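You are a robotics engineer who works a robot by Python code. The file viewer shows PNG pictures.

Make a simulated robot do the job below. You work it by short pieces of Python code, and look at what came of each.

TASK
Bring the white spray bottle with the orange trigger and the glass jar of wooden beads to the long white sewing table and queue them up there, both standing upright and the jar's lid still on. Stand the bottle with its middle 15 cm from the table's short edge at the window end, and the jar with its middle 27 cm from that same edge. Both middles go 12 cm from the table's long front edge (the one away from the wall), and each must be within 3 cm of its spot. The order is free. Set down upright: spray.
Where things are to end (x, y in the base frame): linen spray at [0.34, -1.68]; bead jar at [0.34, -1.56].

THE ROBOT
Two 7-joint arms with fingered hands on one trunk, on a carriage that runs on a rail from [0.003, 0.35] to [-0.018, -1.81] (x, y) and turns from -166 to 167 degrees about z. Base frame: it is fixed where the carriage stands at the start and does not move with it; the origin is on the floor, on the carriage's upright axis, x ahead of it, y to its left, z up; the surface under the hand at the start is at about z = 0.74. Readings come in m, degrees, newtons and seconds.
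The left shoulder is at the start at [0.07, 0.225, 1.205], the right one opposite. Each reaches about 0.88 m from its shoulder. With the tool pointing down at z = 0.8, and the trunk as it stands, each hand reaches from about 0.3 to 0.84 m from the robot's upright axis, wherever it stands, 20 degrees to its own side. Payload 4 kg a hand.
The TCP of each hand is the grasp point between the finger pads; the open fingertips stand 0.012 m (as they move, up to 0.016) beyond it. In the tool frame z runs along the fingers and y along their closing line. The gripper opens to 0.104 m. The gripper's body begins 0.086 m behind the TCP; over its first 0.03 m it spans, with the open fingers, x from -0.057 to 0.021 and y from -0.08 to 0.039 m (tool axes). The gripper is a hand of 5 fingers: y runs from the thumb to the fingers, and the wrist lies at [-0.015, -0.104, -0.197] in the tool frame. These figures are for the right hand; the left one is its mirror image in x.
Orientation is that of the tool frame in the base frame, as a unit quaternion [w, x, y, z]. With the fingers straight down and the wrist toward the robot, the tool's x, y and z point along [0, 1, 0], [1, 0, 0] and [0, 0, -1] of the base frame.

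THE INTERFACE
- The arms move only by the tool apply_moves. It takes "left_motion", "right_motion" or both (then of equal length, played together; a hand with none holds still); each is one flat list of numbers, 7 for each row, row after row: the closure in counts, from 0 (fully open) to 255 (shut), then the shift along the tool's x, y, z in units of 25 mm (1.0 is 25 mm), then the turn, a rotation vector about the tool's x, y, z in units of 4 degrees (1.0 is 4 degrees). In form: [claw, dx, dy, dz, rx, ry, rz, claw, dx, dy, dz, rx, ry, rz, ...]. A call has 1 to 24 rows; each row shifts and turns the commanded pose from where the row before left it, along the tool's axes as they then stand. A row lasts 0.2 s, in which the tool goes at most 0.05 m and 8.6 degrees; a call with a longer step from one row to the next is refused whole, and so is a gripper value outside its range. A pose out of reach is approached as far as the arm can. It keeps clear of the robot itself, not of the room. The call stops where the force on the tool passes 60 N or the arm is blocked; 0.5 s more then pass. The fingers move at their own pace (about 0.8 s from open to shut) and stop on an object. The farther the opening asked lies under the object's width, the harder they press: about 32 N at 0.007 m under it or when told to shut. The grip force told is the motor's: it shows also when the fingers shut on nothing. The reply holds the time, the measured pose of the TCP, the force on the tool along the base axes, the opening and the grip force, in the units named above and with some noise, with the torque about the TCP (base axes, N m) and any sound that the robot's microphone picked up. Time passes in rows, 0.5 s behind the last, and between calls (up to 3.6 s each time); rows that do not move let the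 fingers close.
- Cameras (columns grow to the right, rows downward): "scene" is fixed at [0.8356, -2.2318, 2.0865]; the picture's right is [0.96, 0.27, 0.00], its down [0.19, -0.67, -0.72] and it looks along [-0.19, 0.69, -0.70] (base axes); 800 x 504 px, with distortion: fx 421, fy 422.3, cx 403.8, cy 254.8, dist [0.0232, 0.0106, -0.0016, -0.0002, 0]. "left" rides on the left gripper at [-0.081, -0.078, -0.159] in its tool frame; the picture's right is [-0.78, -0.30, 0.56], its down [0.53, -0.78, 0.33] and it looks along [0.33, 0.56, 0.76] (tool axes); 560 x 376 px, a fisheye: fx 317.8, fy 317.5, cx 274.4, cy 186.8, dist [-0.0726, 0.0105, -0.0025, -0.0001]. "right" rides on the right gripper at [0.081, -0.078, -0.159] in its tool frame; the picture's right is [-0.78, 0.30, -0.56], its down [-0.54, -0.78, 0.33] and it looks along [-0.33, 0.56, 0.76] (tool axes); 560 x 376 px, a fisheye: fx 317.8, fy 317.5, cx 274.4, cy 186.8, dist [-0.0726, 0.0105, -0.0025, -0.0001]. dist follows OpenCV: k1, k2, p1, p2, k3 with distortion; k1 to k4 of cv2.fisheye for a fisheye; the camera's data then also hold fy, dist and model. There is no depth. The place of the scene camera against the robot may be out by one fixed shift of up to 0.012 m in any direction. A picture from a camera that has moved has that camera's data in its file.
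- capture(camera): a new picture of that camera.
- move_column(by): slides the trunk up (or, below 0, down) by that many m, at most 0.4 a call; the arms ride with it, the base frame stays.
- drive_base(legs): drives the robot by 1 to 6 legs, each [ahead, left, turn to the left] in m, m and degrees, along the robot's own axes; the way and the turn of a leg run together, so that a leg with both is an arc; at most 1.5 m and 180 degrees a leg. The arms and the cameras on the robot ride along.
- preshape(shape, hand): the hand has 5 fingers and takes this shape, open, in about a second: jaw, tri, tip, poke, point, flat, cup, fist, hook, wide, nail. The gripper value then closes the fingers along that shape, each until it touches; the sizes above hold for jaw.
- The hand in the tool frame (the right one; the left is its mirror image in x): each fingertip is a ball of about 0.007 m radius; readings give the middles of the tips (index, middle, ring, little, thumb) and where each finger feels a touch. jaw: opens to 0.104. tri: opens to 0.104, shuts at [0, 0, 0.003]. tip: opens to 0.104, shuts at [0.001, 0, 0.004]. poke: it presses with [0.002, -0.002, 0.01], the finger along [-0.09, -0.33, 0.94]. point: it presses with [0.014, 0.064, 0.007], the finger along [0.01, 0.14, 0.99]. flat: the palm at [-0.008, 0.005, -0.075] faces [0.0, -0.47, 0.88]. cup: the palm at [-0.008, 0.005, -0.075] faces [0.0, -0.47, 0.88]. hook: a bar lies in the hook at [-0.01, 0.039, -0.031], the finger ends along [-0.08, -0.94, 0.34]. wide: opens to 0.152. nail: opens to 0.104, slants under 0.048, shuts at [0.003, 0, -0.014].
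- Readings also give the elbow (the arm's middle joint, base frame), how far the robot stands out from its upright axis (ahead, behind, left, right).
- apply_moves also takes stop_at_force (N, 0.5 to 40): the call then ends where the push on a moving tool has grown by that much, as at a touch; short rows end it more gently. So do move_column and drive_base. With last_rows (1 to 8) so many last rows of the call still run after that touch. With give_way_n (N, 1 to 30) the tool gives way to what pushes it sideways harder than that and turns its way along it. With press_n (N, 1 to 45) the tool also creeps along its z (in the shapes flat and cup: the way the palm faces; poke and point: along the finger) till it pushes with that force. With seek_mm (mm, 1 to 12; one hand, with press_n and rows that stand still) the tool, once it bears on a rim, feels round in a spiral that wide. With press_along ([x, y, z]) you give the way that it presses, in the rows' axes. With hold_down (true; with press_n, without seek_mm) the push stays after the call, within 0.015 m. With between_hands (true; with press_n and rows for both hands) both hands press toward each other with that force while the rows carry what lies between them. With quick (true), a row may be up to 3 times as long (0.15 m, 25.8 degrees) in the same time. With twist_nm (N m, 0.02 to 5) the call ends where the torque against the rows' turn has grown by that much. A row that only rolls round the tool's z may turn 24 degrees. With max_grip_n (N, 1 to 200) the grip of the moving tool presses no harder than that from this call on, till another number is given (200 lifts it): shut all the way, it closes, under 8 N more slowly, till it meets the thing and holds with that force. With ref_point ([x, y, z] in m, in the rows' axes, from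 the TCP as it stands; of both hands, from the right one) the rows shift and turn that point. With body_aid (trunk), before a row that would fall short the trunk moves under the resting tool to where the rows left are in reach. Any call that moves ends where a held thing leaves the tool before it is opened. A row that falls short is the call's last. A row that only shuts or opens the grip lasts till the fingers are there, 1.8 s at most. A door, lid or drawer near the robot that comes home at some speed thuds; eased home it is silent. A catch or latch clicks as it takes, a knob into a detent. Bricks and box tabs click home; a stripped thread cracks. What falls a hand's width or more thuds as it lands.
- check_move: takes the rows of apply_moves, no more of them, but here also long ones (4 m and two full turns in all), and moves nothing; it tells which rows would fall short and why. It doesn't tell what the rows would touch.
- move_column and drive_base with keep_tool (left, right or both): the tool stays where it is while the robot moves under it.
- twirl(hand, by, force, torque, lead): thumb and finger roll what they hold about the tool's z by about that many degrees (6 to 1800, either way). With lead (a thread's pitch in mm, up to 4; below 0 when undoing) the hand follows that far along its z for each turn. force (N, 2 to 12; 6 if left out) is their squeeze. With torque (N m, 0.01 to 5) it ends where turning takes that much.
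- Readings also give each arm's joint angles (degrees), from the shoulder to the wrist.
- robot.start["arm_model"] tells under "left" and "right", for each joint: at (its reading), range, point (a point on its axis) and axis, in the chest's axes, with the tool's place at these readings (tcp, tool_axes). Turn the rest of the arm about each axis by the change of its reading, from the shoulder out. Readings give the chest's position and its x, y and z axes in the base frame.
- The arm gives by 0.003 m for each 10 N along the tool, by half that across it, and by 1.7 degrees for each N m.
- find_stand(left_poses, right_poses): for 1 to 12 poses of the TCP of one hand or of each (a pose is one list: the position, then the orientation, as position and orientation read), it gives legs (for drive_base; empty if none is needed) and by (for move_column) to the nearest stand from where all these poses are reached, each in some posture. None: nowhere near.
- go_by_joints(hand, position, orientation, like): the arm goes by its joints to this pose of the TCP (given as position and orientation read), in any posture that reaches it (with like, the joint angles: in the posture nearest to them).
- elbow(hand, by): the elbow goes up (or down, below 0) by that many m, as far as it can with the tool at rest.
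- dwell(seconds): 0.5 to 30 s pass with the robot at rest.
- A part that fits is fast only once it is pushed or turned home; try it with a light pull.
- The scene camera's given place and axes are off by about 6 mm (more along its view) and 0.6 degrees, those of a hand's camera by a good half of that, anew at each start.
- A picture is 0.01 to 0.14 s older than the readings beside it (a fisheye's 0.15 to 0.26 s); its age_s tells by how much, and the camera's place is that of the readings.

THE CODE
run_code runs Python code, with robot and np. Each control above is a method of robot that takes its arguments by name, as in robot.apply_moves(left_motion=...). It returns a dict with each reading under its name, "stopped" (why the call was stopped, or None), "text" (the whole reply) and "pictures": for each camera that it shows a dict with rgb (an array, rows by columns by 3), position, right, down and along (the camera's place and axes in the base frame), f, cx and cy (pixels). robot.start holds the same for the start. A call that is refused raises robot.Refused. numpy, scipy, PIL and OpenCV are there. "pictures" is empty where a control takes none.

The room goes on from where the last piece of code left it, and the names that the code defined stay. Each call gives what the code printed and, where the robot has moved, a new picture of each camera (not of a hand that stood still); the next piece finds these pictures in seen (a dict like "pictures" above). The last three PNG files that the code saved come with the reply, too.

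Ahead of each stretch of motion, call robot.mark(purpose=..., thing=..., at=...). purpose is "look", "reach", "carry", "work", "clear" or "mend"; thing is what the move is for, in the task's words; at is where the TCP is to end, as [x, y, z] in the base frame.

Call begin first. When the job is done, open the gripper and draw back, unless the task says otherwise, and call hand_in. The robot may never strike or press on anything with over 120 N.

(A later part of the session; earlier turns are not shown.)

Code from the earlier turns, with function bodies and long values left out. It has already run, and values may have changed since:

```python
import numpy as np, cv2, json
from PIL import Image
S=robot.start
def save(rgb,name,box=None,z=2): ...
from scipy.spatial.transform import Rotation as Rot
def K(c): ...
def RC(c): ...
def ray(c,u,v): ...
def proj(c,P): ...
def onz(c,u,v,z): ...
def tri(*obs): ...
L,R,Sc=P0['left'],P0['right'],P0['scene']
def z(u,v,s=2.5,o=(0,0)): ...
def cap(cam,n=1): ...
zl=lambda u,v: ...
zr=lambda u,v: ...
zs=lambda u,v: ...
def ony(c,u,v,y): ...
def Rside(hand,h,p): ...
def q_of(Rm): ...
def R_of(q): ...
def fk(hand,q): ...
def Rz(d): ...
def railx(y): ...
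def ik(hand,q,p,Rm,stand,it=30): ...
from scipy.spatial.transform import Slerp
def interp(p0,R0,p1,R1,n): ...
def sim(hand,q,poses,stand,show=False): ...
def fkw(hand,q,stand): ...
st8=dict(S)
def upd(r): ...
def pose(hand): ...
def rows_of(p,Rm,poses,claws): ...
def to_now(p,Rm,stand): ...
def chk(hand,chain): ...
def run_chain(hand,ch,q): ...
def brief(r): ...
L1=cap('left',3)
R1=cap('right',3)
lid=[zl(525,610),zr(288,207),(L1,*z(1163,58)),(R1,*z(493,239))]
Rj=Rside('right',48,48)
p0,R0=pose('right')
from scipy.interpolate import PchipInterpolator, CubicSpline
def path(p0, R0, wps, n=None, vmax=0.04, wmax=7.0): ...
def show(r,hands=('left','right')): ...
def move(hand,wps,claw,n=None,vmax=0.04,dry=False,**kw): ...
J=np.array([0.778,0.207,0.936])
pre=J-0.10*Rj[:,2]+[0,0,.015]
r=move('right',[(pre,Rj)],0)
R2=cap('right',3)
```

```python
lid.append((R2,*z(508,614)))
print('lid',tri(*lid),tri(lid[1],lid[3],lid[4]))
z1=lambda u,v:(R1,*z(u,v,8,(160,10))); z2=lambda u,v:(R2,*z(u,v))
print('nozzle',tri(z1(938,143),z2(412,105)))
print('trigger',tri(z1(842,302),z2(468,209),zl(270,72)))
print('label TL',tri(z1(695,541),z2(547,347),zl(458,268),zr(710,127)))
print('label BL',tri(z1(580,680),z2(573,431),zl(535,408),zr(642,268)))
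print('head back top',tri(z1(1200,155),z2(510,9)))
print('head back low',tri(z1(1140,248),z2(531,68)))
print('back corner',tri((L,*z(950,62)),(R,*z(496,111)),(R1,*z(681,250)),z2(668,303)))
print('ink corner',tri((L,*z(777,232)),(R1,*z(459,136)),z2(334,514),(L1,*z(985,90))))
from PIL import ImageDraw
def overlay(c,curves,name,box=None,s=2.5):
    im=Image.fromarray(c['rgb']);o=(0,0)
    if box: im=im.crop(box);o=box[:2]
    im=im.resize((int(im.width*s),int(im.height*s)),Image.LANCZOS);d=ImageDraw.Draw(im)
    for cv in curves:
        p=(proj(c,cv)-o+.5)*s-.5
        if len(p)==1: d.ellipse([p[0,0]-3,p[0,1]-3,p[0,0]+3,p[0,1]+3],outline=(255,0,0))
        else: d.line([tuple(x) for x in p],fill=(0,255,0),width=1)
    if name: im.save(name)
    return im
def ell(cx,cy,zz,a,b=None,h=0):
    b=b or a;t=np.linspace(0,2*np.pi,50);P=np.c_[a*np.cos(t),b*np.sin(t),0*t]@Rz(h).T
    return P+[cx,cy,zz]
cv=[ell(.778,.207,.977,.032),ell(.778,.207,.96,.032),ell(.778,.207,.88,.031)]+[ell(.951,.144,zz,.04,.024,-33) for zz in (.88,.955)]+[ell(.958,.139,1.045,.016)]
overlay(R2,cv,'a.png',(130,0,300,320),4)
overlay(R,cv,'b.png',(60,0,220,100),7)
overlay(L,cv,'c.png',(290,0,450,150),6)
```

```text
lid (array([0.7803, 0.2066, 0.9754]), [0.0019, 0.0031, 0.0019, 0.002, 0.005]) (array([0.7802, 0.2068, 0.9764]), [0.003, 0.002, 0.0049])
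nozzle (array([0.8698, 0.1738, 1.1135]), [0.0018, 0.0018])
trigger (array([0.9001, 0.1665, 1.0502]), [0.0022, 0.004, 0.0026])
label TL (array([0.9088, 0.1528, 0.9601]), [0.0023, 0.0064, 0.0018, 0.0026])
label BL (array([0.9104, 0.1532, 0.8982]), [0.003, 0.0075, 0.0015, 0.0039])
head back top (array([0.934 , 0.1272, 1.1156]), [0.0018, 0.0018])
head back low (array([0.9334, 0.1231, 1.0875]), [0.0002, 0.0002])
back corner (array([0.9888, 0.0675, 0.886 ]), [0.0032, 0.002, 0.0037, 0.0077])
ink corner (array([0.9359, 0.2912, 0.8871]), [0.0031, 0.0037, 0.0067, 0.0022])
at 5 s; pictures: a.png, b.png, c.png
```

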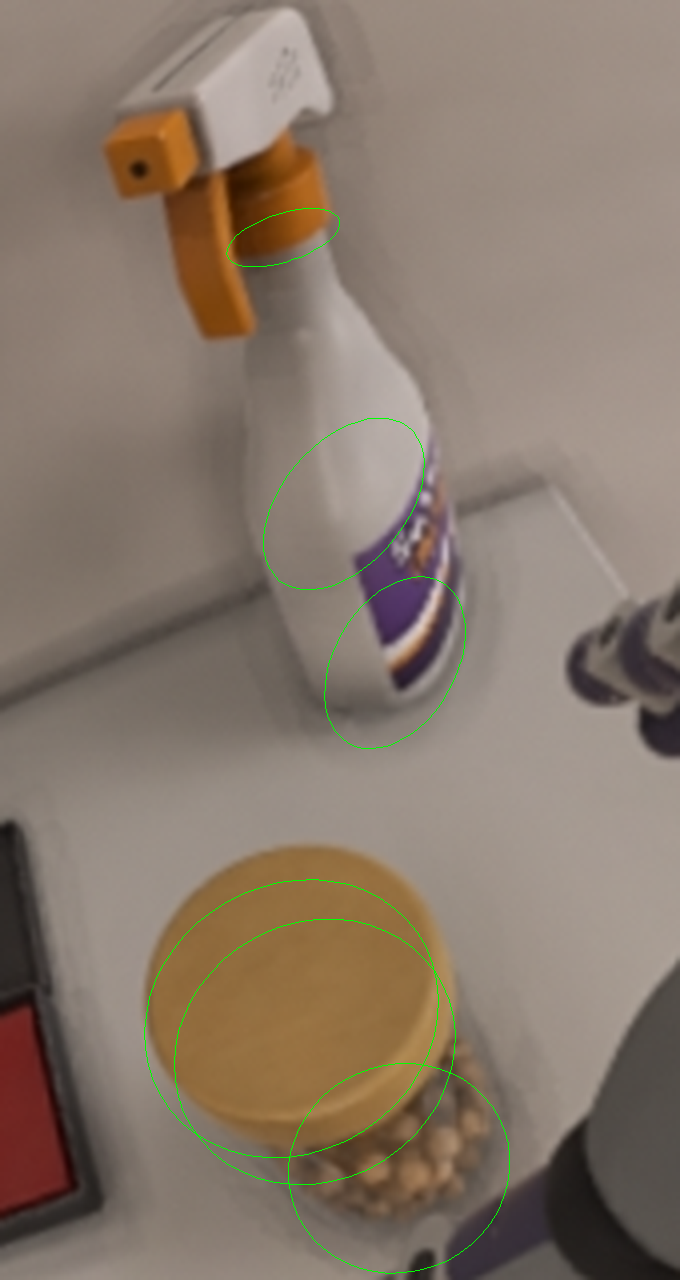

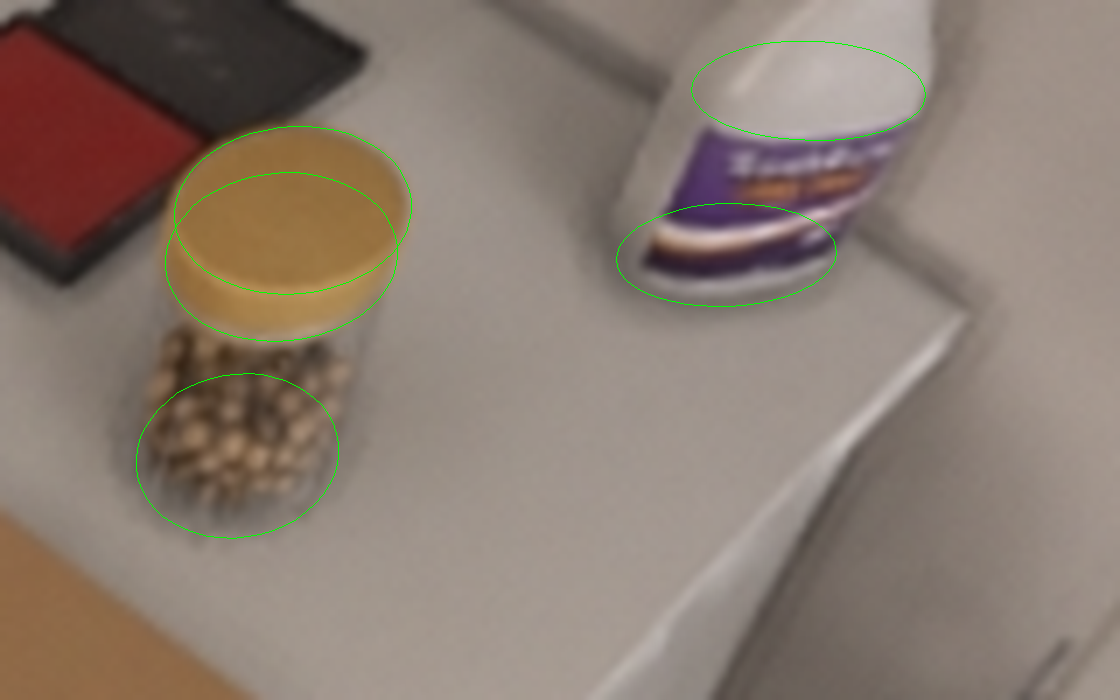

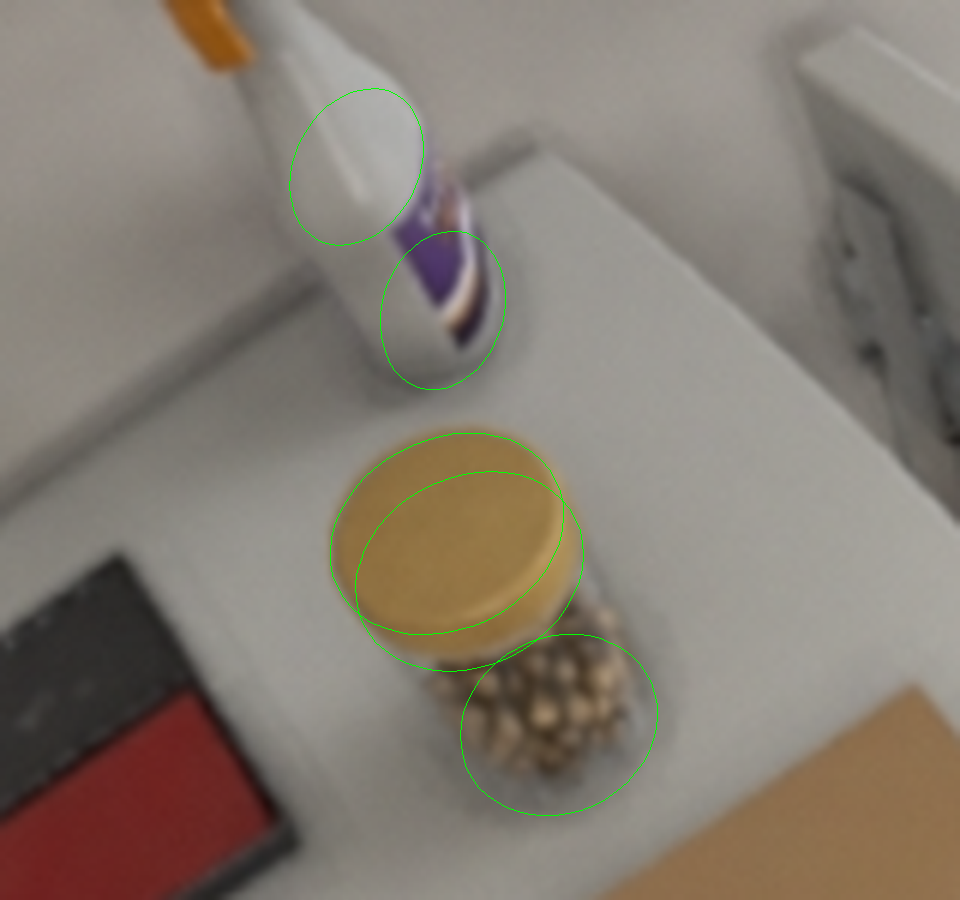

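```python
for i in range(3):
    c=robot.capture(camera='right')['pictures']['right'];print(c['position'],c['along'],c['right'])
p,Rm=pose('right');print(p+Rm@[0.081,-0.078,-0.159])
print('tips px',(proj(R2,[p+Rm@t for t in st8['right_fingertips']])+.5)*2.5-.5)
views={'L':(L,'l'),'R':(R,'r'),'L1':(L1,'l'),'R1':(R1,'r'),'R2':(R2,'r')}
obs={
'lid':{'L':zl(525,610)[1:],'R':zr(288,207)[1:],'L1':z(1163,58),'R1':z1(298,692)[1:],'R2':z(508,614)},
'boxA':{'L':z(948,396),'R':z(131,170),'L1':z(1207,220),'R1':z(353,334),'R2':z(519,901)},
'boxB':{'L':z(1108,287),'R':z(248,260),'L1':z(1314,137),'R1':z(506,439)},
'fc':{'L':z(1303,447),'R':z(181,494),'R1':z(461,686)},
'bc':{'L':z(950,62),'R':z(496,111),'R1':z(681,250),'R2':z(668,303)},
'pencil':{'L':z(765,677),'L1':z(1063,502),'R1':z(73,297)},
'nozzle':{'R1':z1(938,143)[1:],'R2':z(412,105)},
'trig':{'R1':z1(842,302)[1:],'R2':z(468,209),'L':zl(270,72)[1:]},
'TL':{'R1':z1(695,541)[1:],'R2':z(547,347),'L':zl(458,268)[1:],'R':zr(710,127)[1:]},
'BL':{'R1':z1(580,680)[1:],'R2':z(573,431),'L':zl(535,408)[1:],'R':zr(642,268)[1:]},
'headlow':{'R1':z1(1140,248)[1:],'R2':z(531,68)},
'ink1':{'L':z(777,232),'R1':z(459,136),'R2':z(334,514),'L1':z(985,90),'R':z(280,20)},
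'ink2':{'L':z(675,305),'R1':z(371,76),'R2':z(186,579),'L1':z(887,155)},
'red1':{'L':z(806,290),'R1':z(412,178),'R2':z(345,629),'L1':z(1031,136),'R':z(222,49)},
'red2':{'L':z(841,343),'R1':z(367,224),'R2':z(371,745),'L1':z(1081,180),'R':z(172,88)},
'red3':{'L':z(732,419),'R1':z(274,157),'R2':z(207,797),'L1':z(980,251),'R':z(111,45)},
'red4':{'L':z(699,359),'R1':z(320,116),'R2':z(192,688),'L1':z(935,202)},
'stamp':{'L':z(788,433),'R':z(80,69),'L1':z(1078,238),'R1':z(271,208),'R2':z(252,895)},
'spool':{'L':z(833,612),'L1':z(1143,416),'R1':z(139,321)},
'panel':{'L':z(1060,25),'R':z(572,195),'R2':z(843,279)},
'switch':{'R':z(803,553),'R2':z(1245,319)},
'sponge':{'L':z(638,498),'L1':z(887,324),'R1':z(186,107),'R2':z(86,861)},
}
from scipy.optimize import least_squares
def corr(c,m,v=None):
    c=dict(c);Rc=RC(c);pos=c['position']+Rc@m[:3];Rn=Rc@Rot.from_rotvec(m[3:]).as_matrix()
    if v is not None: pos=pos+v[:3];Rn=Rot.from_rotvec(v[3:]).as_matrix()@Rn
    c['position']=pos;c['right'],c['down'],c['along']=Rn.T;return c
def BA(views,obs,sv=(0.001,0.002),verbose=True):
    names=list(obs);vn=list(views);X0=np.array([tri(*[(views[k][0],*u) for k,u in obs[n].items()])[0] for n in names])
    def unpack(x):
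        m={'l':x[:6],'r':x[6:12]};V=x[12:12+6*len(vn)].reshape(-1,6);X=x[12+6*len(vn):].reshape(-1,3)
        return m,V,X,{k:corr(views[k][0],m[views[k][1]],V[i]) for i,k in enumerate(vn)}
    def f(x):
        m,V,X,cs=unpack(x);res=[]
        for i,n in enumerate(names):
            for k,u in obs[n].items(): res+=list((proj(cs[k],X[i])[0]-u)/0.6)
        for k in 'lr': res+=list(m[k][:3]/0.003)+list(m[k][3:]/0.005)
        res+=list((V[:,:3]/sv[0]).ravel())+list((V[:,3:]/sv[1]).ravel())
        return np.array(res)
    s=least_squares(f,np.r_[np.zeros(12+6*len(vn)),X0.ravel()],loss='soft_l1',x_scale=0.003)
    m,V,X,cs=unpack(s.x)
    if verbose:
        print('mounts',m);print(V)
        for i,n in enumerate(names): print(n,X[i],{k:round(float(np.linalg.norm(proj(cs[k],X[i])[0]-u)),1) for k,u in obs[n].items()})
    return m,dict(zip(names,X)),cs
m,X,cs=BA(views,obs)
```

```text
[0.6437 0.1764 1.1983] [ 0.5912 -0.1778 -0.7867] [-0.415  -0.9034 -0.1076]
[0.6437 0.1764 1.1983] [ 0.5912 -0.1778 -0.7867] [-0.415  -0.9034 -0.1076]
[0.6437 0.1764 1.1983] [ 0.5912 -0.1778 -0.7867] [-0.415  -0.9034 -0.1076]
[0.6441 0.1775 1.1981]
tips px [[713.1469 427.6108]
 [755.368  456.705 ]
 [806.3934 484.9203]
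 [883.7431 496.9543]
 [588.106  840.5326]]
mounts {'l': array([ 0.0015,  0.0004, -0.0025,  0.009 ,  0.0025,  0.0027]), 'r': array([ 0.0046,  0.0006,  0.0013, -0.0053,  0.0057, -0.001 ])}
[[-0.0002 -0.0001 -0.0004  0.0001  0.0003 -0.0004]
 [-0.0001 -0.0004  0.0006 -0.0001 -0.0011 -0.0019]
 [ 0.     -0.0001  0.0004 -0.0004 -0.0006 -0.0004]
 [ 0.0009  0.0003 -0.0004  0.0002 -0.0006  0.0006]
 [-0.0005  0.0003 -0.0002  0.0001  0.0018  0.0021]]
lid [0.7793 0.1992 0.9761] {'L': 0.8, 'R': 0.7, 'L1': 0.4, 'R1': 0.7, 'R2': 1.0}
boxA [0.7017 0.2445 0.911 ] {'L': 0.2, 'R': 0.3, 'L1': 0.6, 'R1': 0.9, 'R2': 0.3}
boxB [0.7003 0.1167 0.9112] {'L': 0.2, 'R': 0.9, 'L1': 0.4, 'R1': 0.6}
fc [0.5495 0.0643 0.8763] {'L': 0.1, 'R': 1.2, 'R1': 0.9}
bc [0.9972 0.0576 0.8787] {'L': 0.5, 'R': 0.2, 'R1': 0.8, 'R2': 0.2}
pencil [0.6142 0.4374 0.8863] {'L': 0.5, 'L1': 0.1, 'R1': 0.6}
nozzle [0.9052 0.1671 1.095 ] {'R1': 0.1, 'R2': 0.0}
trig [0.9253 0.1582 1.0333] {'R1': 0.4, 'R2': 0.3, 'L': 0.6}
TL [0.9155 0.1451 0.954 ] {'R1': 0.4, 'R2': 0.2, 'L': 0.1, 'R': 0.1}
BL [0.9157 0.1453 0.8929] {'R1': 0.7, 'R2': 0.2, 'L': 0.8, 'R': 0.6}
headlow [0.9835 0.1088 1.0621] {'R1': 0.0, 'R2': 0.0}
ink1 [0.9317 0.2835 0.8907] {'L': 0.4, 'R1': 0.6, 'R2': 0.2, 'L1': 0.4, 'R': 0.5}
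ink2 [0.9343 0.3889 0.8909] {'L': 0.6, 'R1': 0.5, 'R2': 0.4, 'L1': 0.3}
red1 [0.8566 0.2886 0.8953] {'L': 0.5, 'R1': 0.7, 'R2': 0.6, 'L1': 0.7, 'R': 1.1}
red2 [0.7919 0.288  0.8992] {'L': 0.6, 'R1': 0.4, 'R2': 0.5, 'L1': 1.2, 'R': 0.3}
red3 [0.7958 0.3857 0.8964] {'L': 0.8, 'R1': 0.9, 'R2': 0.8, 'L1': 0.5, 'R': 1.0}
red4 [0.8585 0.3872 0.8961] {'L': 1.4, 'R1': 0.4, 'R2': 0.2, 'L1': 0.9}
stamp [0.7242 0.3393 0.9455] {'L': 0.5, 'R': 0.2, 'L1': 0.7, 'R1': 0.3, 'R2': 1.3}
spool [0.6199 0.37   0.9129] {'L': 0.3, 'L1': 0.0, 'R1': 0.4}
panel [ 0.9657 -0.0503  0.8755] {'L': 0.9, 'R': 0.1, 'R2': 0.4}
switch [ 0.8573 -0.4596  0.7715] {'R': 0.0, 'R2': 0.0}
sponge [0.7738 0.4708 0.9147] {'L': 1.5, 'L1': 0.6, 'R1': 0.8, 'R2': 0.2}
at 5 s; pictures: none, as the robot has not moved
```

```python
def tipsview(c,hand,p,Rm,tips,mm,name,boxes):
    ims=[]
    for box in boxes:
        im=overlay(c,[],None,box,10);d=ImageDraw.Draw(im)
        for cc,col in ((c,(255,0,0)),(corr(c,mm),(0,255,0))):
            for t in tips:
                P=p+Rm@t;u=(proj(cc,P)[0]-box[:2]+.5)*10-.5;rr=0.007/np.linalg.norm(P-cc['position'])*317.8*10
                d.ellipse([u[0]-rr,u[1]-rr,u[0]+rr,u[1]+rr],outline=col)
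        ims.append(np.array(im))
    Image.fromarray(np.hstack(ims)).save(name)
def toolpose_from_cam(c,hand):
    s=1 if hand=='right' else -1
    return None
tipsview(R1,'right',np.array([0.5115,0.1122,1.2045]),R_of([0.0,0.707,0.707,-0.001]),S['right_fingertips'],m['r'],'a.png',[(265,145,345,210),(205,300,265,365)])
tipsview(L1,'left',np.array([0.5365,0.5443,1.1791]),R_of([-0.001,0.707,0.707,0.0]),S['left_fingertips'],m['l'],'b.png',[(205,145,285,210),(280,300,340,365)])
print(R1['position'],L1['position'])
```

```text
[0.4335 0.1929 1.3641] [0.4594 0.4612 1.3386]
at 5 s; pictures: a.png, b.png
```

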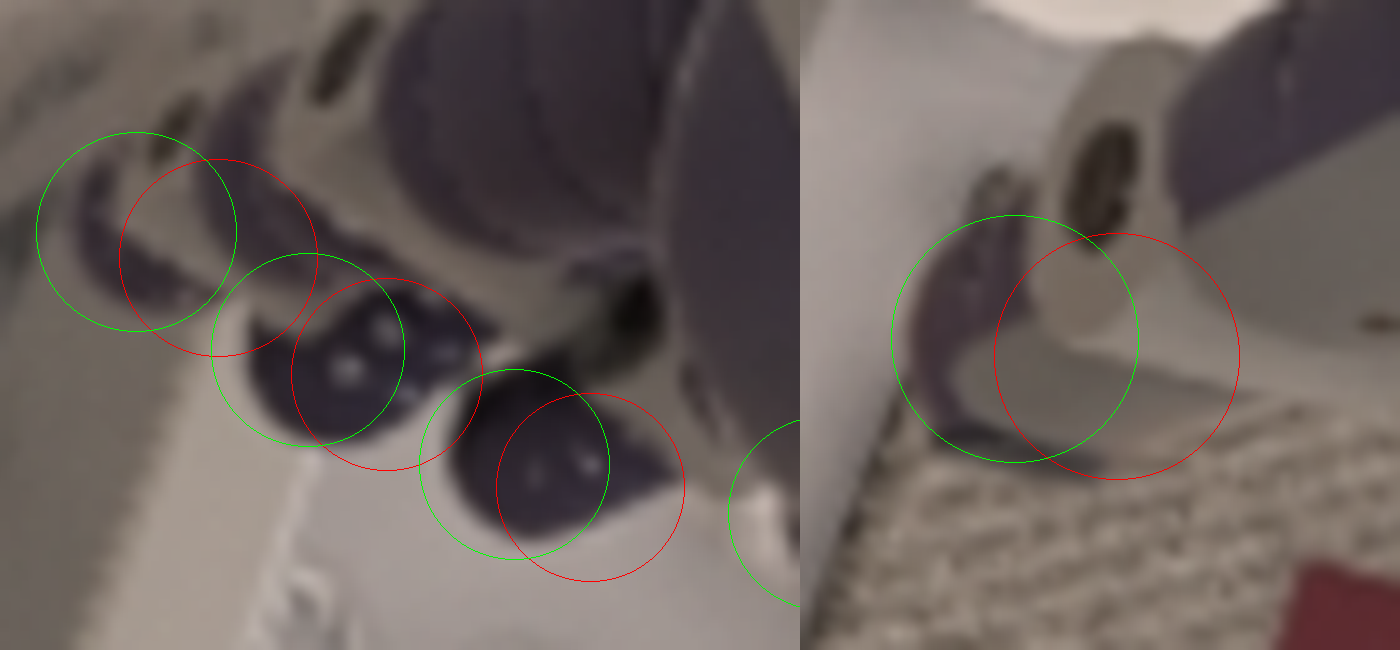

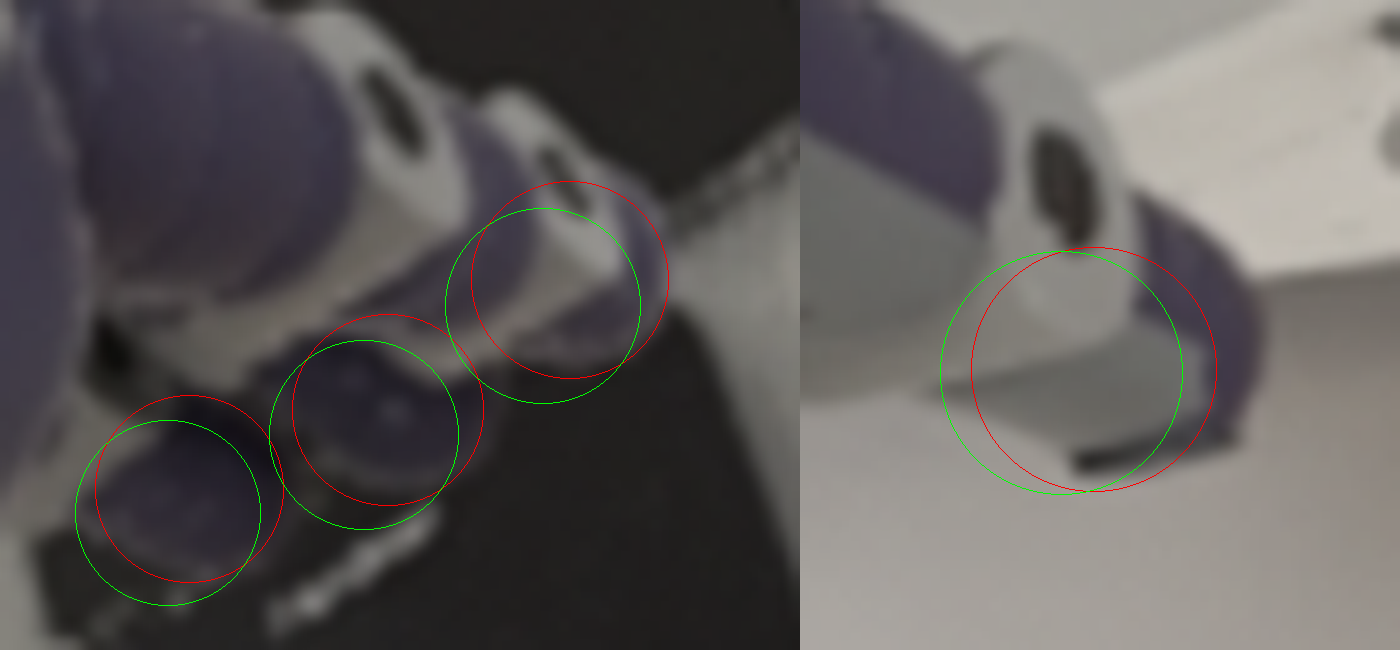

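```python
camoff={'r':np.array([0.081,-0.078,-0.159]),'l':np.array([-0.081,-0.078,-0.159])}
def toolcam(c,Rm,k):
    d=dict(c);d['position']=camoff[k];d['right'],d['down'],d['along']=(Rm.T@RC(c)).T;return d
TC={'r':toolcam(R,R_of(S['right_orientation']),'r'),'l':toolcam(L,R_of(S['left_orientation']),'l')}
tipobs={'r':[(0,z(172,232,10,(265,145))),(1,z(340,358,10,(265,145))),(2,z(540,452,10,(265,145))),(4,z(245,340,10,(205,300)))],
        'l':[(0,z(578,272,10,(205,145))),(1,z(395,400,10,(205,145))),(2,z(195,490,10,(205,145))),(4,z(325,358,10,(280,300)))]}
tipP={'r':np.array(S['right_fingertips']),'l':np.array(S['left_fingertips'])}
def BA(views,obs,sv=(0.001,0.002),verbose=True):
    names=list(obs);vn=list(views);X0=np.array([tri(*[(views[k][0],*u) for k,u in obs[n].items()])[0] for n in names])
    def unpack(x):
        m={'l':x[:6],'r':x[6:12]};V=x[12:12+6*len(vn)].reshape(-1,6);X=x[12+6*len(vn):].reshape(-1,3)
        return m,V,X,{k:corr(views[k][0],m[views[k][1]],V[i]) for i,k in enumerate(vn)}
    def f(x):
        m,V,X,cs=unpack(x);res=[]
        for i,n in enumerate(names):
            for k,u in obs[n].items(): res+=list((proj(cs[k],X[i])[0]-u)/0.6)
        for k in 'lr':
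            res+=list(m[k][:3]/0.003)+list(m[k][3:]/0.005)
            cc=corr(TC[k],m[k])
            for j,u in tipobs[k]: res+=list((proj(cc,tipP[k][j])[0]-u)/1.5)
        res+=list((V[:,:3]/sv[0]).ravel())+list((V[:,3:]/sv[1]).ravel())
        return np.array(res)
    s=least_squares(f,np.r_[np.zeros(12+6*len(vn)),X0.ravel()],loss='soft_l1',x_scale=0.003)
    m,V,X,cs=unpack(s.x)
    if verbose:
        print('mounts',m);print(V)
        for i,n in enumerate(names): print(n,X[i],{k:round(float(np.linalg.norm(proj(cs[k],X[i])[0]-u)),1) for k,u in obs[n].items()})
    return m,dict(zip(names,X)),cs
m,X,cs=BA(views,obs)
j=X['lid'];zt=0.877
cv=[ell(j[0],j[1],j[2],.032),ell(j[0],j[1],j[2]-.017,.032),ell(j[0],j[1],zt,.031)]+[ell(.951,.141,zz,.044,.024,-35) for zz in (zt,.952)]
overlay(cs['R2'],cv,'a.png',(130,0,300,320),4)
overlay(cs['R'],cv,'b.png',(60,0,220,100),7)
overlay(cs['L'],cv,'c.png',(290,0,450,150),6)
```

```text
mounts {'l': array([-0.0005,  0.0012, -0.0011,  0.0098,  0.0031,  0.0036]), 'r': array([ 0.0033,  0.0009,  0.0014, -0.0045,  0.0053,  0.0002])}
[[-0.0004 -0.0003 -0.0004 -0.0002  0.0004 -0.0004]
 [ 0.     -0.0004  0.0007 -0.     -0.0014 -0.0022]
 [ 0.     -0.0001  0.0004 -0.0004 -0.0006 -0.0005]
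 [ 0.0013  0.0005 -0.0003  0.0004 -0.001   0.0006]
 [-0.0005  0.0004 -0.0004  0.0001  0.0025  0.0021]]
lid [0.78   0.2007 0.9754] {'L': 0.8, 'R': 0.7, 'L1': 0.4, 'R1': 0.6, 'R2': 1.0}
boxA [0.7023 0.2462 0.9103] {'L': 0.3, 'R': 0.3, 'L1': 0.6, 'R1': 1.0, 'R2': 0.3}
boxB [0.7008 0.1182 0.9104] {'L': 0.1, 'R': 1.0, 'L1': 0.3, 'R1': 0.6}
fc [0.5498 0.0658 0.8751] {'L': 0.1, 'R': 1.2, 'R1': 0.9}
bc [0.9979 0.0588 0.8781] {'L': 0.5, 'R': 0.2, 'R1': 0.8, 'R2': 0.2}
pencil [0.6151 0.4395 0.8854] {'L': 0.5, 'L1': 0.1, 'R1': 0.6}
nozzle [0.9049 0.1683 1.095 ] {'R1': 0.1, 'R2': 0.0}
trig [0.9264 0.1594 1.0326] {'R1': 0.5, 'R2': 0.3, 'L': 0.6}
TL [0.9163 0.1464 0.9534] {'R1': 0.4, 'R2': 0.2, 'L': 0.1, 'R': 0.1}
BL [0.9165 0.1466 0.8922] {'R1': 0.6, 'R2': 0.2, 'L': 0.7, 'R': 0.6}
headlow [0.9835 0.1101 1.062 ] {'R1': 0.0, 'R2': 0.0}
ink1 [0.9324 0.2849 0.8902] {'L': 0.5, 'R1': 0.7, 'R2': 0.3, 'L1': 0.4, 'R': 0.5}
ink2 [0.9351 0.3905 0.8906] {'L': 0.6, 'R1': 0.4, 'R2': 0.4, 'L1': 0.3}
red1 [0.8574 0.2902 0.8947] {'L': 0.5, 'R1': 0.7, 'R2': 0.6, 'L1': 0.7, 'R': 1.1}
red2 [0.7925 0.2897 0.8986] {'L': 0.6, 'R1': 0.4, 'R2': 0.5, 'L1': 1.2, 'R': 0.3}
red3 [0.7965 0.3875 0.8959] {'L': 0.8, 'R1': 0.9, 'R2': 0.8, 'L1': 0.5, 'R': 1.0}
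red4 [0.8593 0.3889 0.8956] {'L': 1.3, 'R1': 0.4, 'R2': 0.2, 'L1': 0.9}
stamp [0.7249 0.3411 0.9449] {'L': 0.4, 'R': 0.3, 'L1': 0.7, 'R1': 0.3, 'R2': 1.3}
spool [0.6206 0.372  0.912 ] {'L': 0.4, 'L1': 0.0, 'R1': 0.5}
panel [ 0.9662 -0.0492  0.8748] {'L': 0.9, 'R': 0.1, 'R2': 0.4}
switch [ 0.8573 -0.4583  0.7707] {'R': 0.0, 'R2': 0.0}
sponge [0.7746 0.4727 0.9143] {'L': 1.6, 'L1': 0.6, 'R1': 0.8, 'R2': 0.2}
at 5 s; pictures: a.png, b.png, c.png
```

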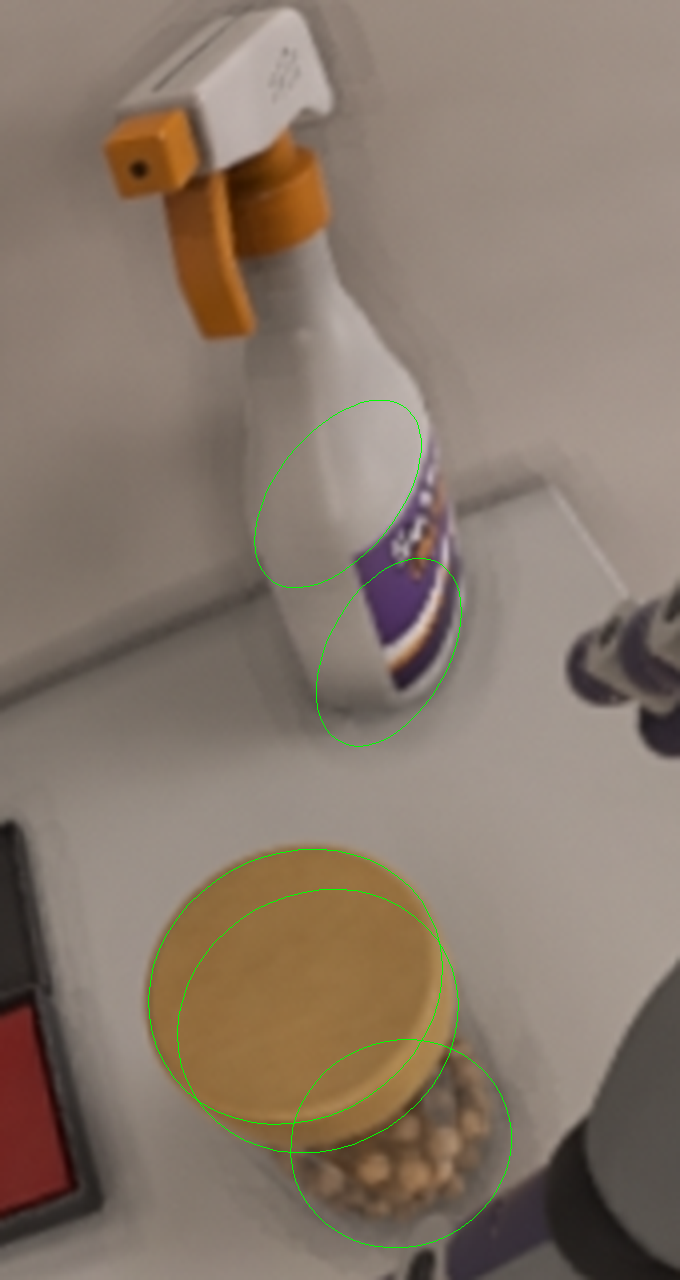

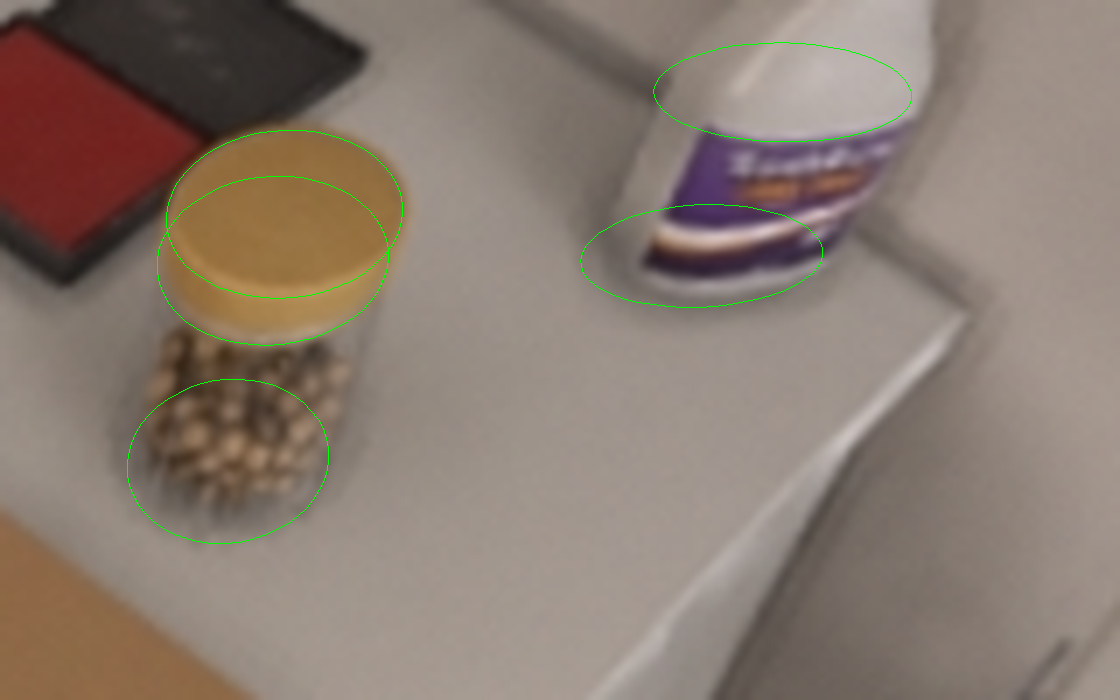

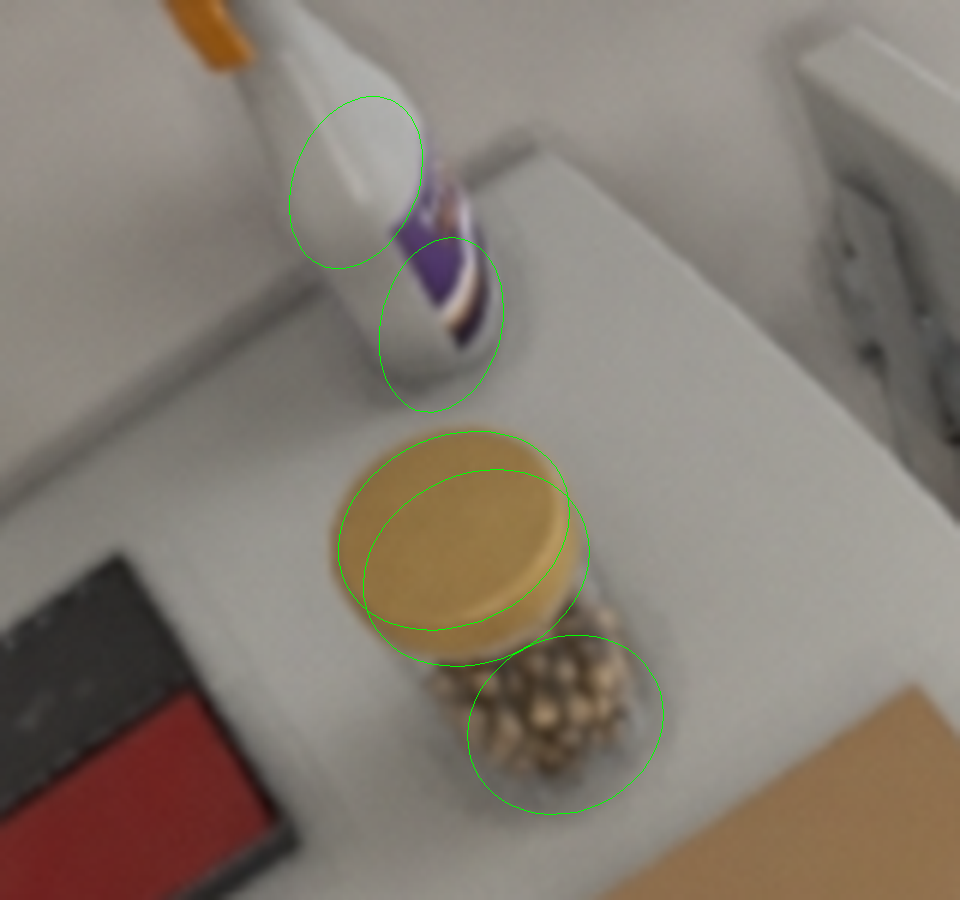

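```python
J=np.array([0.7815,0.2030,0.932])
robot.mark(purpose='reach',thing='glass jar of wooden beads',at=J.tolist())
r=move('right',[(J,Rj)],0,n=7)
R3=cap('right',2);c3=corr(R3,m['r'])
overlay(c3,[ell(.78,.2015,.976,.032),ell(.78,.2015,.959,.032),ell(.78,.2015,.878,.031)],'a.png',(100,60,400,376),3.5)
```

```text
7 rows: every row is in reach
stopped: None t 7.1
right_position: [0.7813, 0.2027, 0.9324]
right_orientation: [-0.145, 0.854, 0.378, 0.327]
right_ft_force: [-0.3, -0.2, 0.0]
right_ft_torque: [-0.01, 0.02, 0.0]
right_gripper_width: 0.1035
right_grip_force: 0.1
right_fingertips: [[0.0056, 0.0582, 0.0028], [-0.0106, 0.0591, 0.0034], [-0.0279, 0.0586, -0.0005], [-0.0429, 0.0567, -0.0189], [-0.0002, -0.0599, 0.0014]]
right_joint angles: [70.1, 13.6, -79.6, 64.8, -157.5, 57.0, -56.9]
right_elbow: [0.3906, -0.0642, 1.0951]
right joints allow a turn about the tool's z of: [70.0, -20.0]
trunk travel left (down, up): [-0.7, 0.24]
robot x, y, heading: [0.0033, 0.2208, -0.1]
stands out: [0.839, 0.228, 0.555, 2.252]
chest position: [0.0023, 0.2207, 1.2062]
at 7 s; pictures: scene, right, a.png
```

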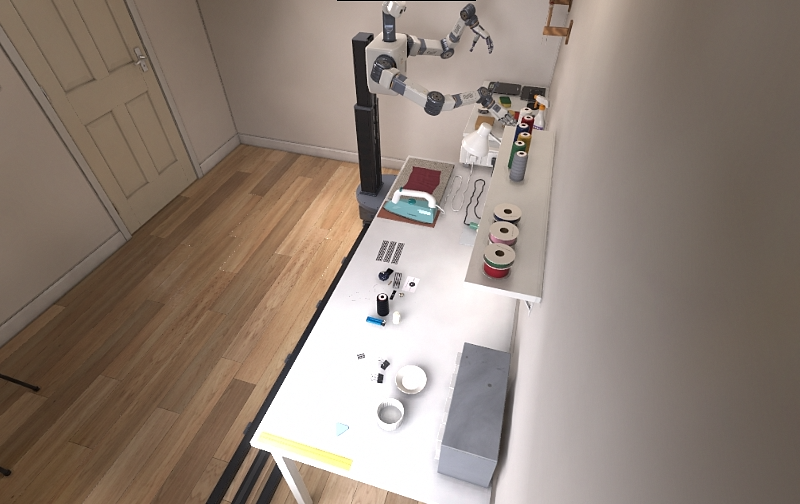

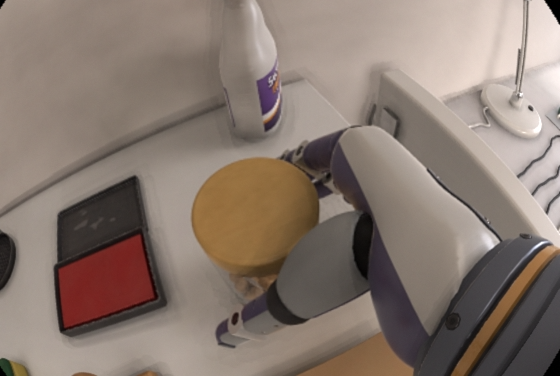

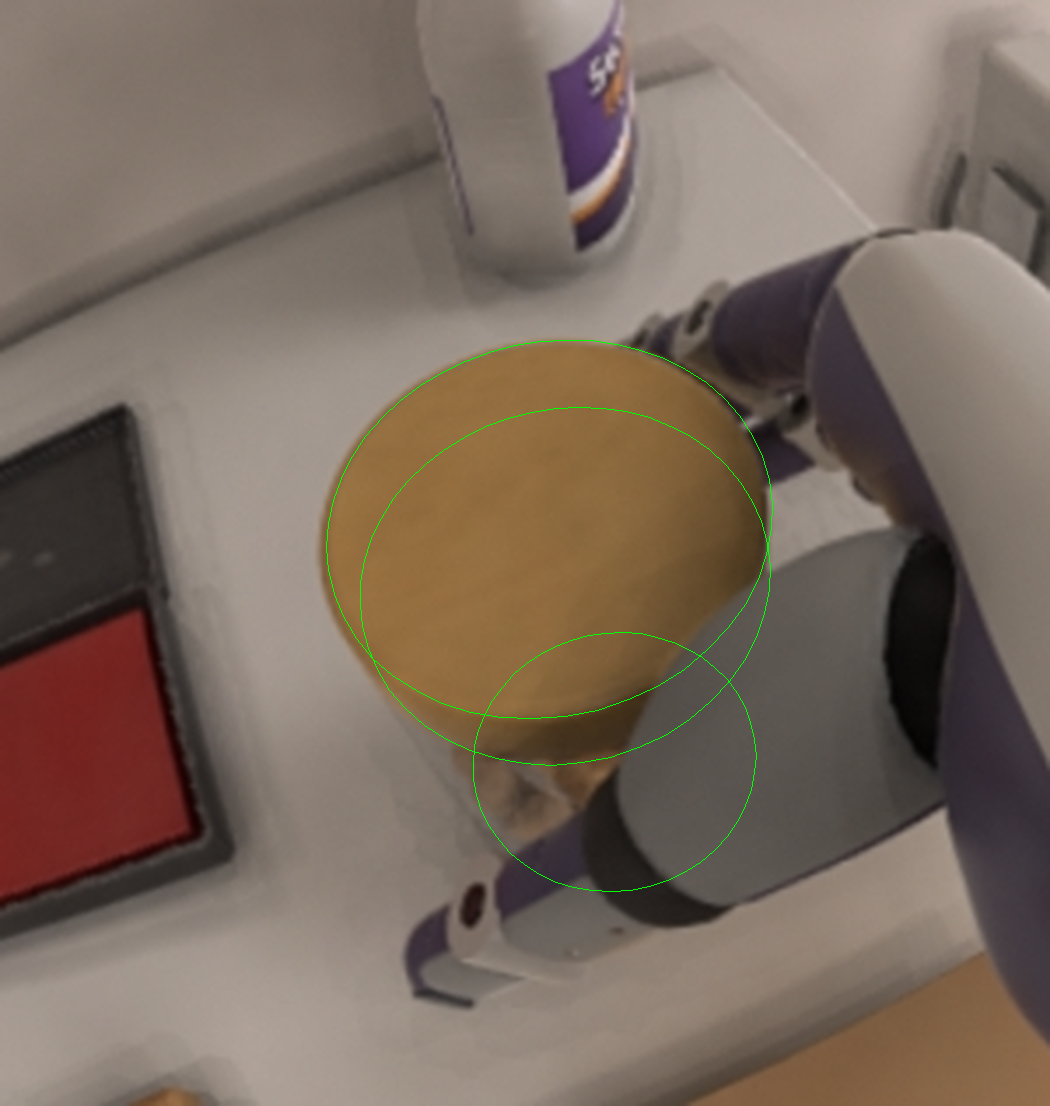

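```python
r=robot.apply_moves(right_motion=[255,0,0,0,0,0,0],max_grip_n=18);show(r,('right',))
R4=cap('right',2);c4=corr(R4,m['r'])
overlay(c4,[ell(.78,.2015,.976,.032),ell(.78,.2015,.959,.032),ell(.78,.2015,.878,.031)],'a.png',(100,60,400,376),3.5)
```

```text
stopped: None t 9.3
right_position: [0.7808, 0.2027, 0.9318]
right_orientation: [-0.145, 0.853, 0.379, 0.327]
right_ft_force: [0.3, 0.3, 0.0]
right_mean force: [-0.02, 0.25, 0.02]
right_ft_torque: [-0.04, -0.03, 0.0]
right_gripper_width: 0.0577
right_grip_force: 18.0
right_fingertips: [[0.0062, 0.0376, 0.0039], [-0.0109, 0.0385, 0.0037], [-0.0273, 0.0343, 0.0006], [-0.0418, 0.0337, -0.0121], [-0.0003, -0.0357, 0.0032]]
right_touch: [[0.005, 0.0329, 0.0028], [-0.0095, 0.0331, 0.0044], [-0.0254, 0.0287, 0.0015], -, [0.0003, -0.0299, 0.0027]]
right_joint angles: [70.0, 13.7, -79.7, 64.9, -157.6, 56.9, -57.0]
right_elbow: [0.3907, -0.066, 1.0931]
right joints allow a turn about the tool's z of: [70.0, -20.0]
trunk travel left (down, up): [-0.7, 0.24]
robot x, y, heading: [0.0033, 0.2208, -0.1]
stands out: [0.823, 0.228, 0.556, 2.252]
chest position: [0.0024, 0.2207, 1.2061]
at 9 s; pictures: scene, right, a.png
```

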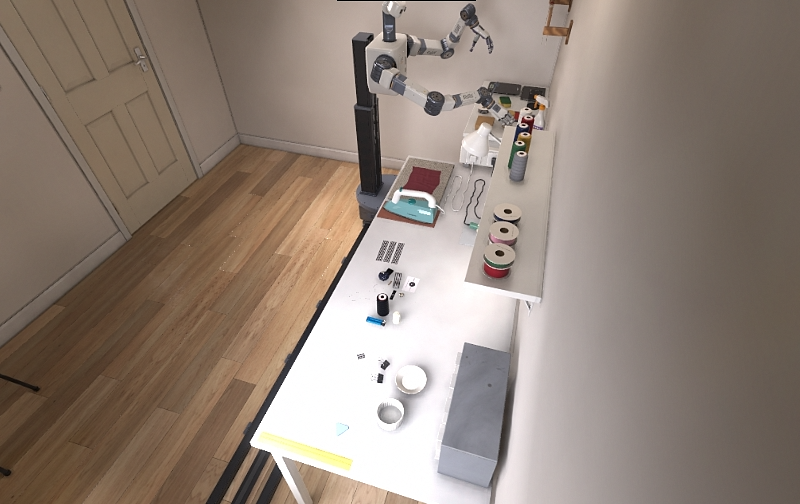

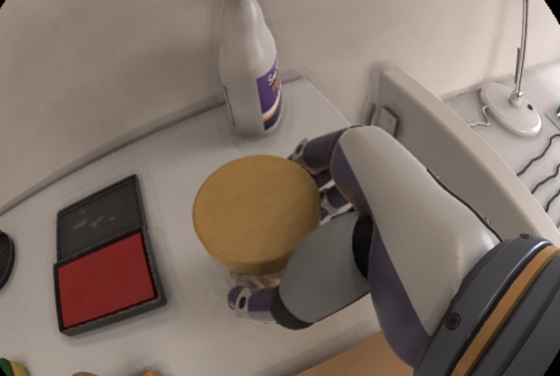

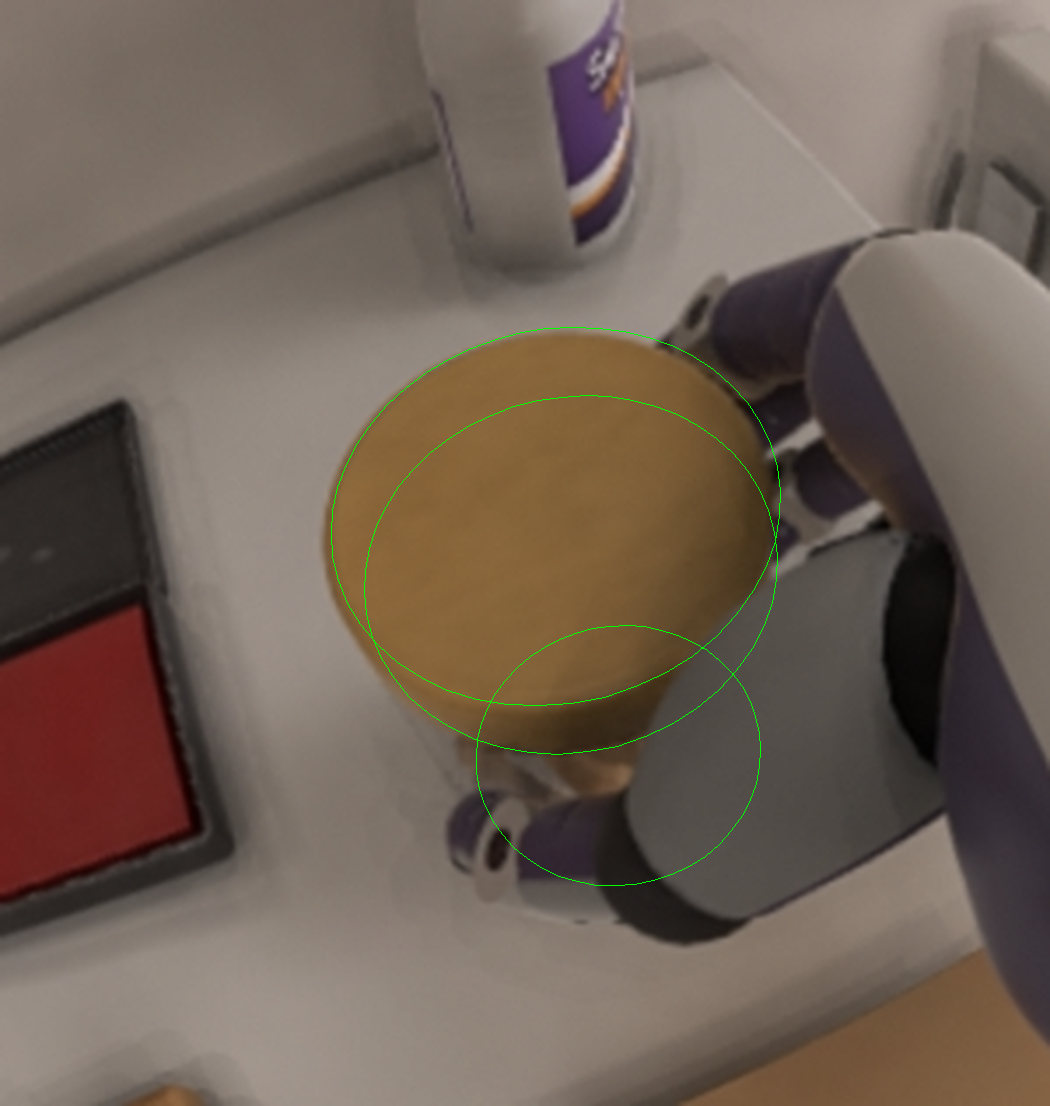

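```python
pJ,RJ=pose('right');jar_in_tool=RJ.T@(np.array([.780,.2015,.878])-pJ);jar_up=RJ.T@[0,0,1];print(jar_in_tool,jar_up)
robot.mark(purpose='carry',thing='glass jar of wooden beads',at=[0.34,-1.56,0.794])
r=move('right',[(J+[-.003,-.003,.06],Rj),(J+[-.06,-.06,.10],Rj),([0.535,-0.09,1.03],Rside('right',38,48))],255,n=15)
R5=cap('right',2)
```

```text
[-0.037   0.0002  0.0391] [ 0.6683  0.0005 -0.7439]
15 rows: every row is in reach
stopped: None t 12.7
right_position: [0.5346, -0.0919, 1.0327]
right_orientation: [-0.119, 0.883, 0.304, 0.337]
right_ft_force: [-0.6, 0.6, -2.6]
right_ft_torque: [0.01, 0.0, -0.01]
right_gripper_width: 0.056
right_grip_force: 18.0
right_fingertips: [[0.0062, 0.0376, 0.0039], [-0.0109, 0.0385, 0.0037], [-0.0279, 0.0322, -0.0002], [-0.0423, 0.0331, -0.0121], [-0.001, -0.0361, 0.0033]]
right_touch: [[0.0046, 0.0332, 0.0023], [-0.0108, 0.0326, 0.005], [-0.0262, 0.028, 0.0018], -, [-0.0018, -0.031, 0.0021]]
right_joint angles: [65.1, 80.4, -70.9, 132.4, -146.8, 66.7, -50.6]
right_elbow: [0.1425, -0.3359, 1.1808]
right joints allow a turn about the tool's z of: [270.0, -20.0]
trunk travel left (down, up): [-0.7, 0.24]
robot x, y, heading: [0.0033, 0.2208, -0.1]
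stands out: [0.61, 0.228, 0.555, 2.252]
chest position: [0.0026, 0.2204, 1.2061]
at 13 s; pictures: scene, right
```

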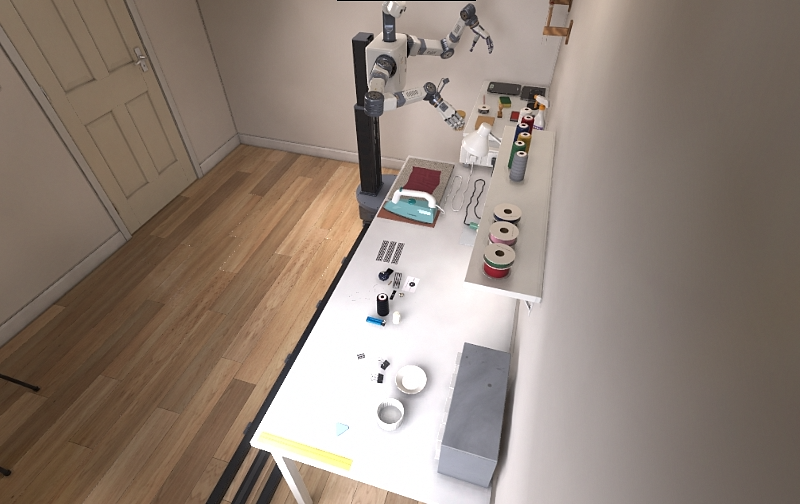

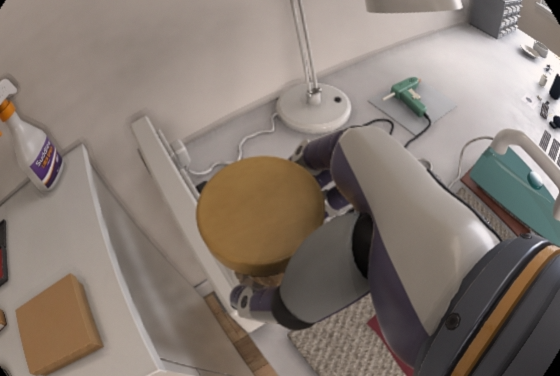

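```python
z3=lambda u,v:z(u,v,3.5,(100,60))
c5=corr(R5,m['r'])
print('TL',onz(c3,*z3(551,73),0.9534),'BL',onz(c3,*z3(577,251),0.8922),'TL2',onz(c3,*z3(436,98),0.9534),'BL2',onz(c3,*z3(472,234),0.8922))
def sup(cx,cy,zz,a,b,h,e=2.6):
    t=np.linspace(0,2*np.pi,60);P=np.c_[a*np.sign(np.cos(t))*np.abs(np.cos(t))**(2/e),b*np.sign(np.sin(t))*np.abs(np.sin(t))**(2/e),0*t]@Rz(h).T
    return P+[cx,cy,zz]
def bottlecv(cx,cy,h,a=.043,b=.025,z0=.878):
    return [sup(cx,cy,z0+zz,a,b,h) for zz in (0.005,.0755)]+[ell(cx+.006*np.cos(np.radians(h)),cy+.006*np.sin(np.radians(h)),z0+.168,.0145)]
cv=bottlecv(.955,.138,-34)
ims=[overlay(c3,cv,None,(200,0,310,150),5),overlay(c5,cv,None,(0,60,110,210),5),overlay(cs['R1'],cv,None,(210,0,320,150),5)]
Image.fromarray(np.hstack([np.array(i) for i in ims])).save('a.png')
ims=[overlay(cs['R2'],cv,None,(150,30,260,180),5),overlay(cs['R'],cv,None,(120,0,230,150),5),overlay(cs['L'],cv,None,(290,0,400,150),5)]
Image.fromarray(np.hstack([np.array(i) for i in ims])).save('b.png')
```

```text
TL [0.9135 0.1473 0.9534] BL [0.9137 0.1483 0.8922] TL2 [0.9205 0.1755 0.9534] BL2 [0.9372 0.1719 0.8922]
at 13 s; pictures: a.png, b.png
```

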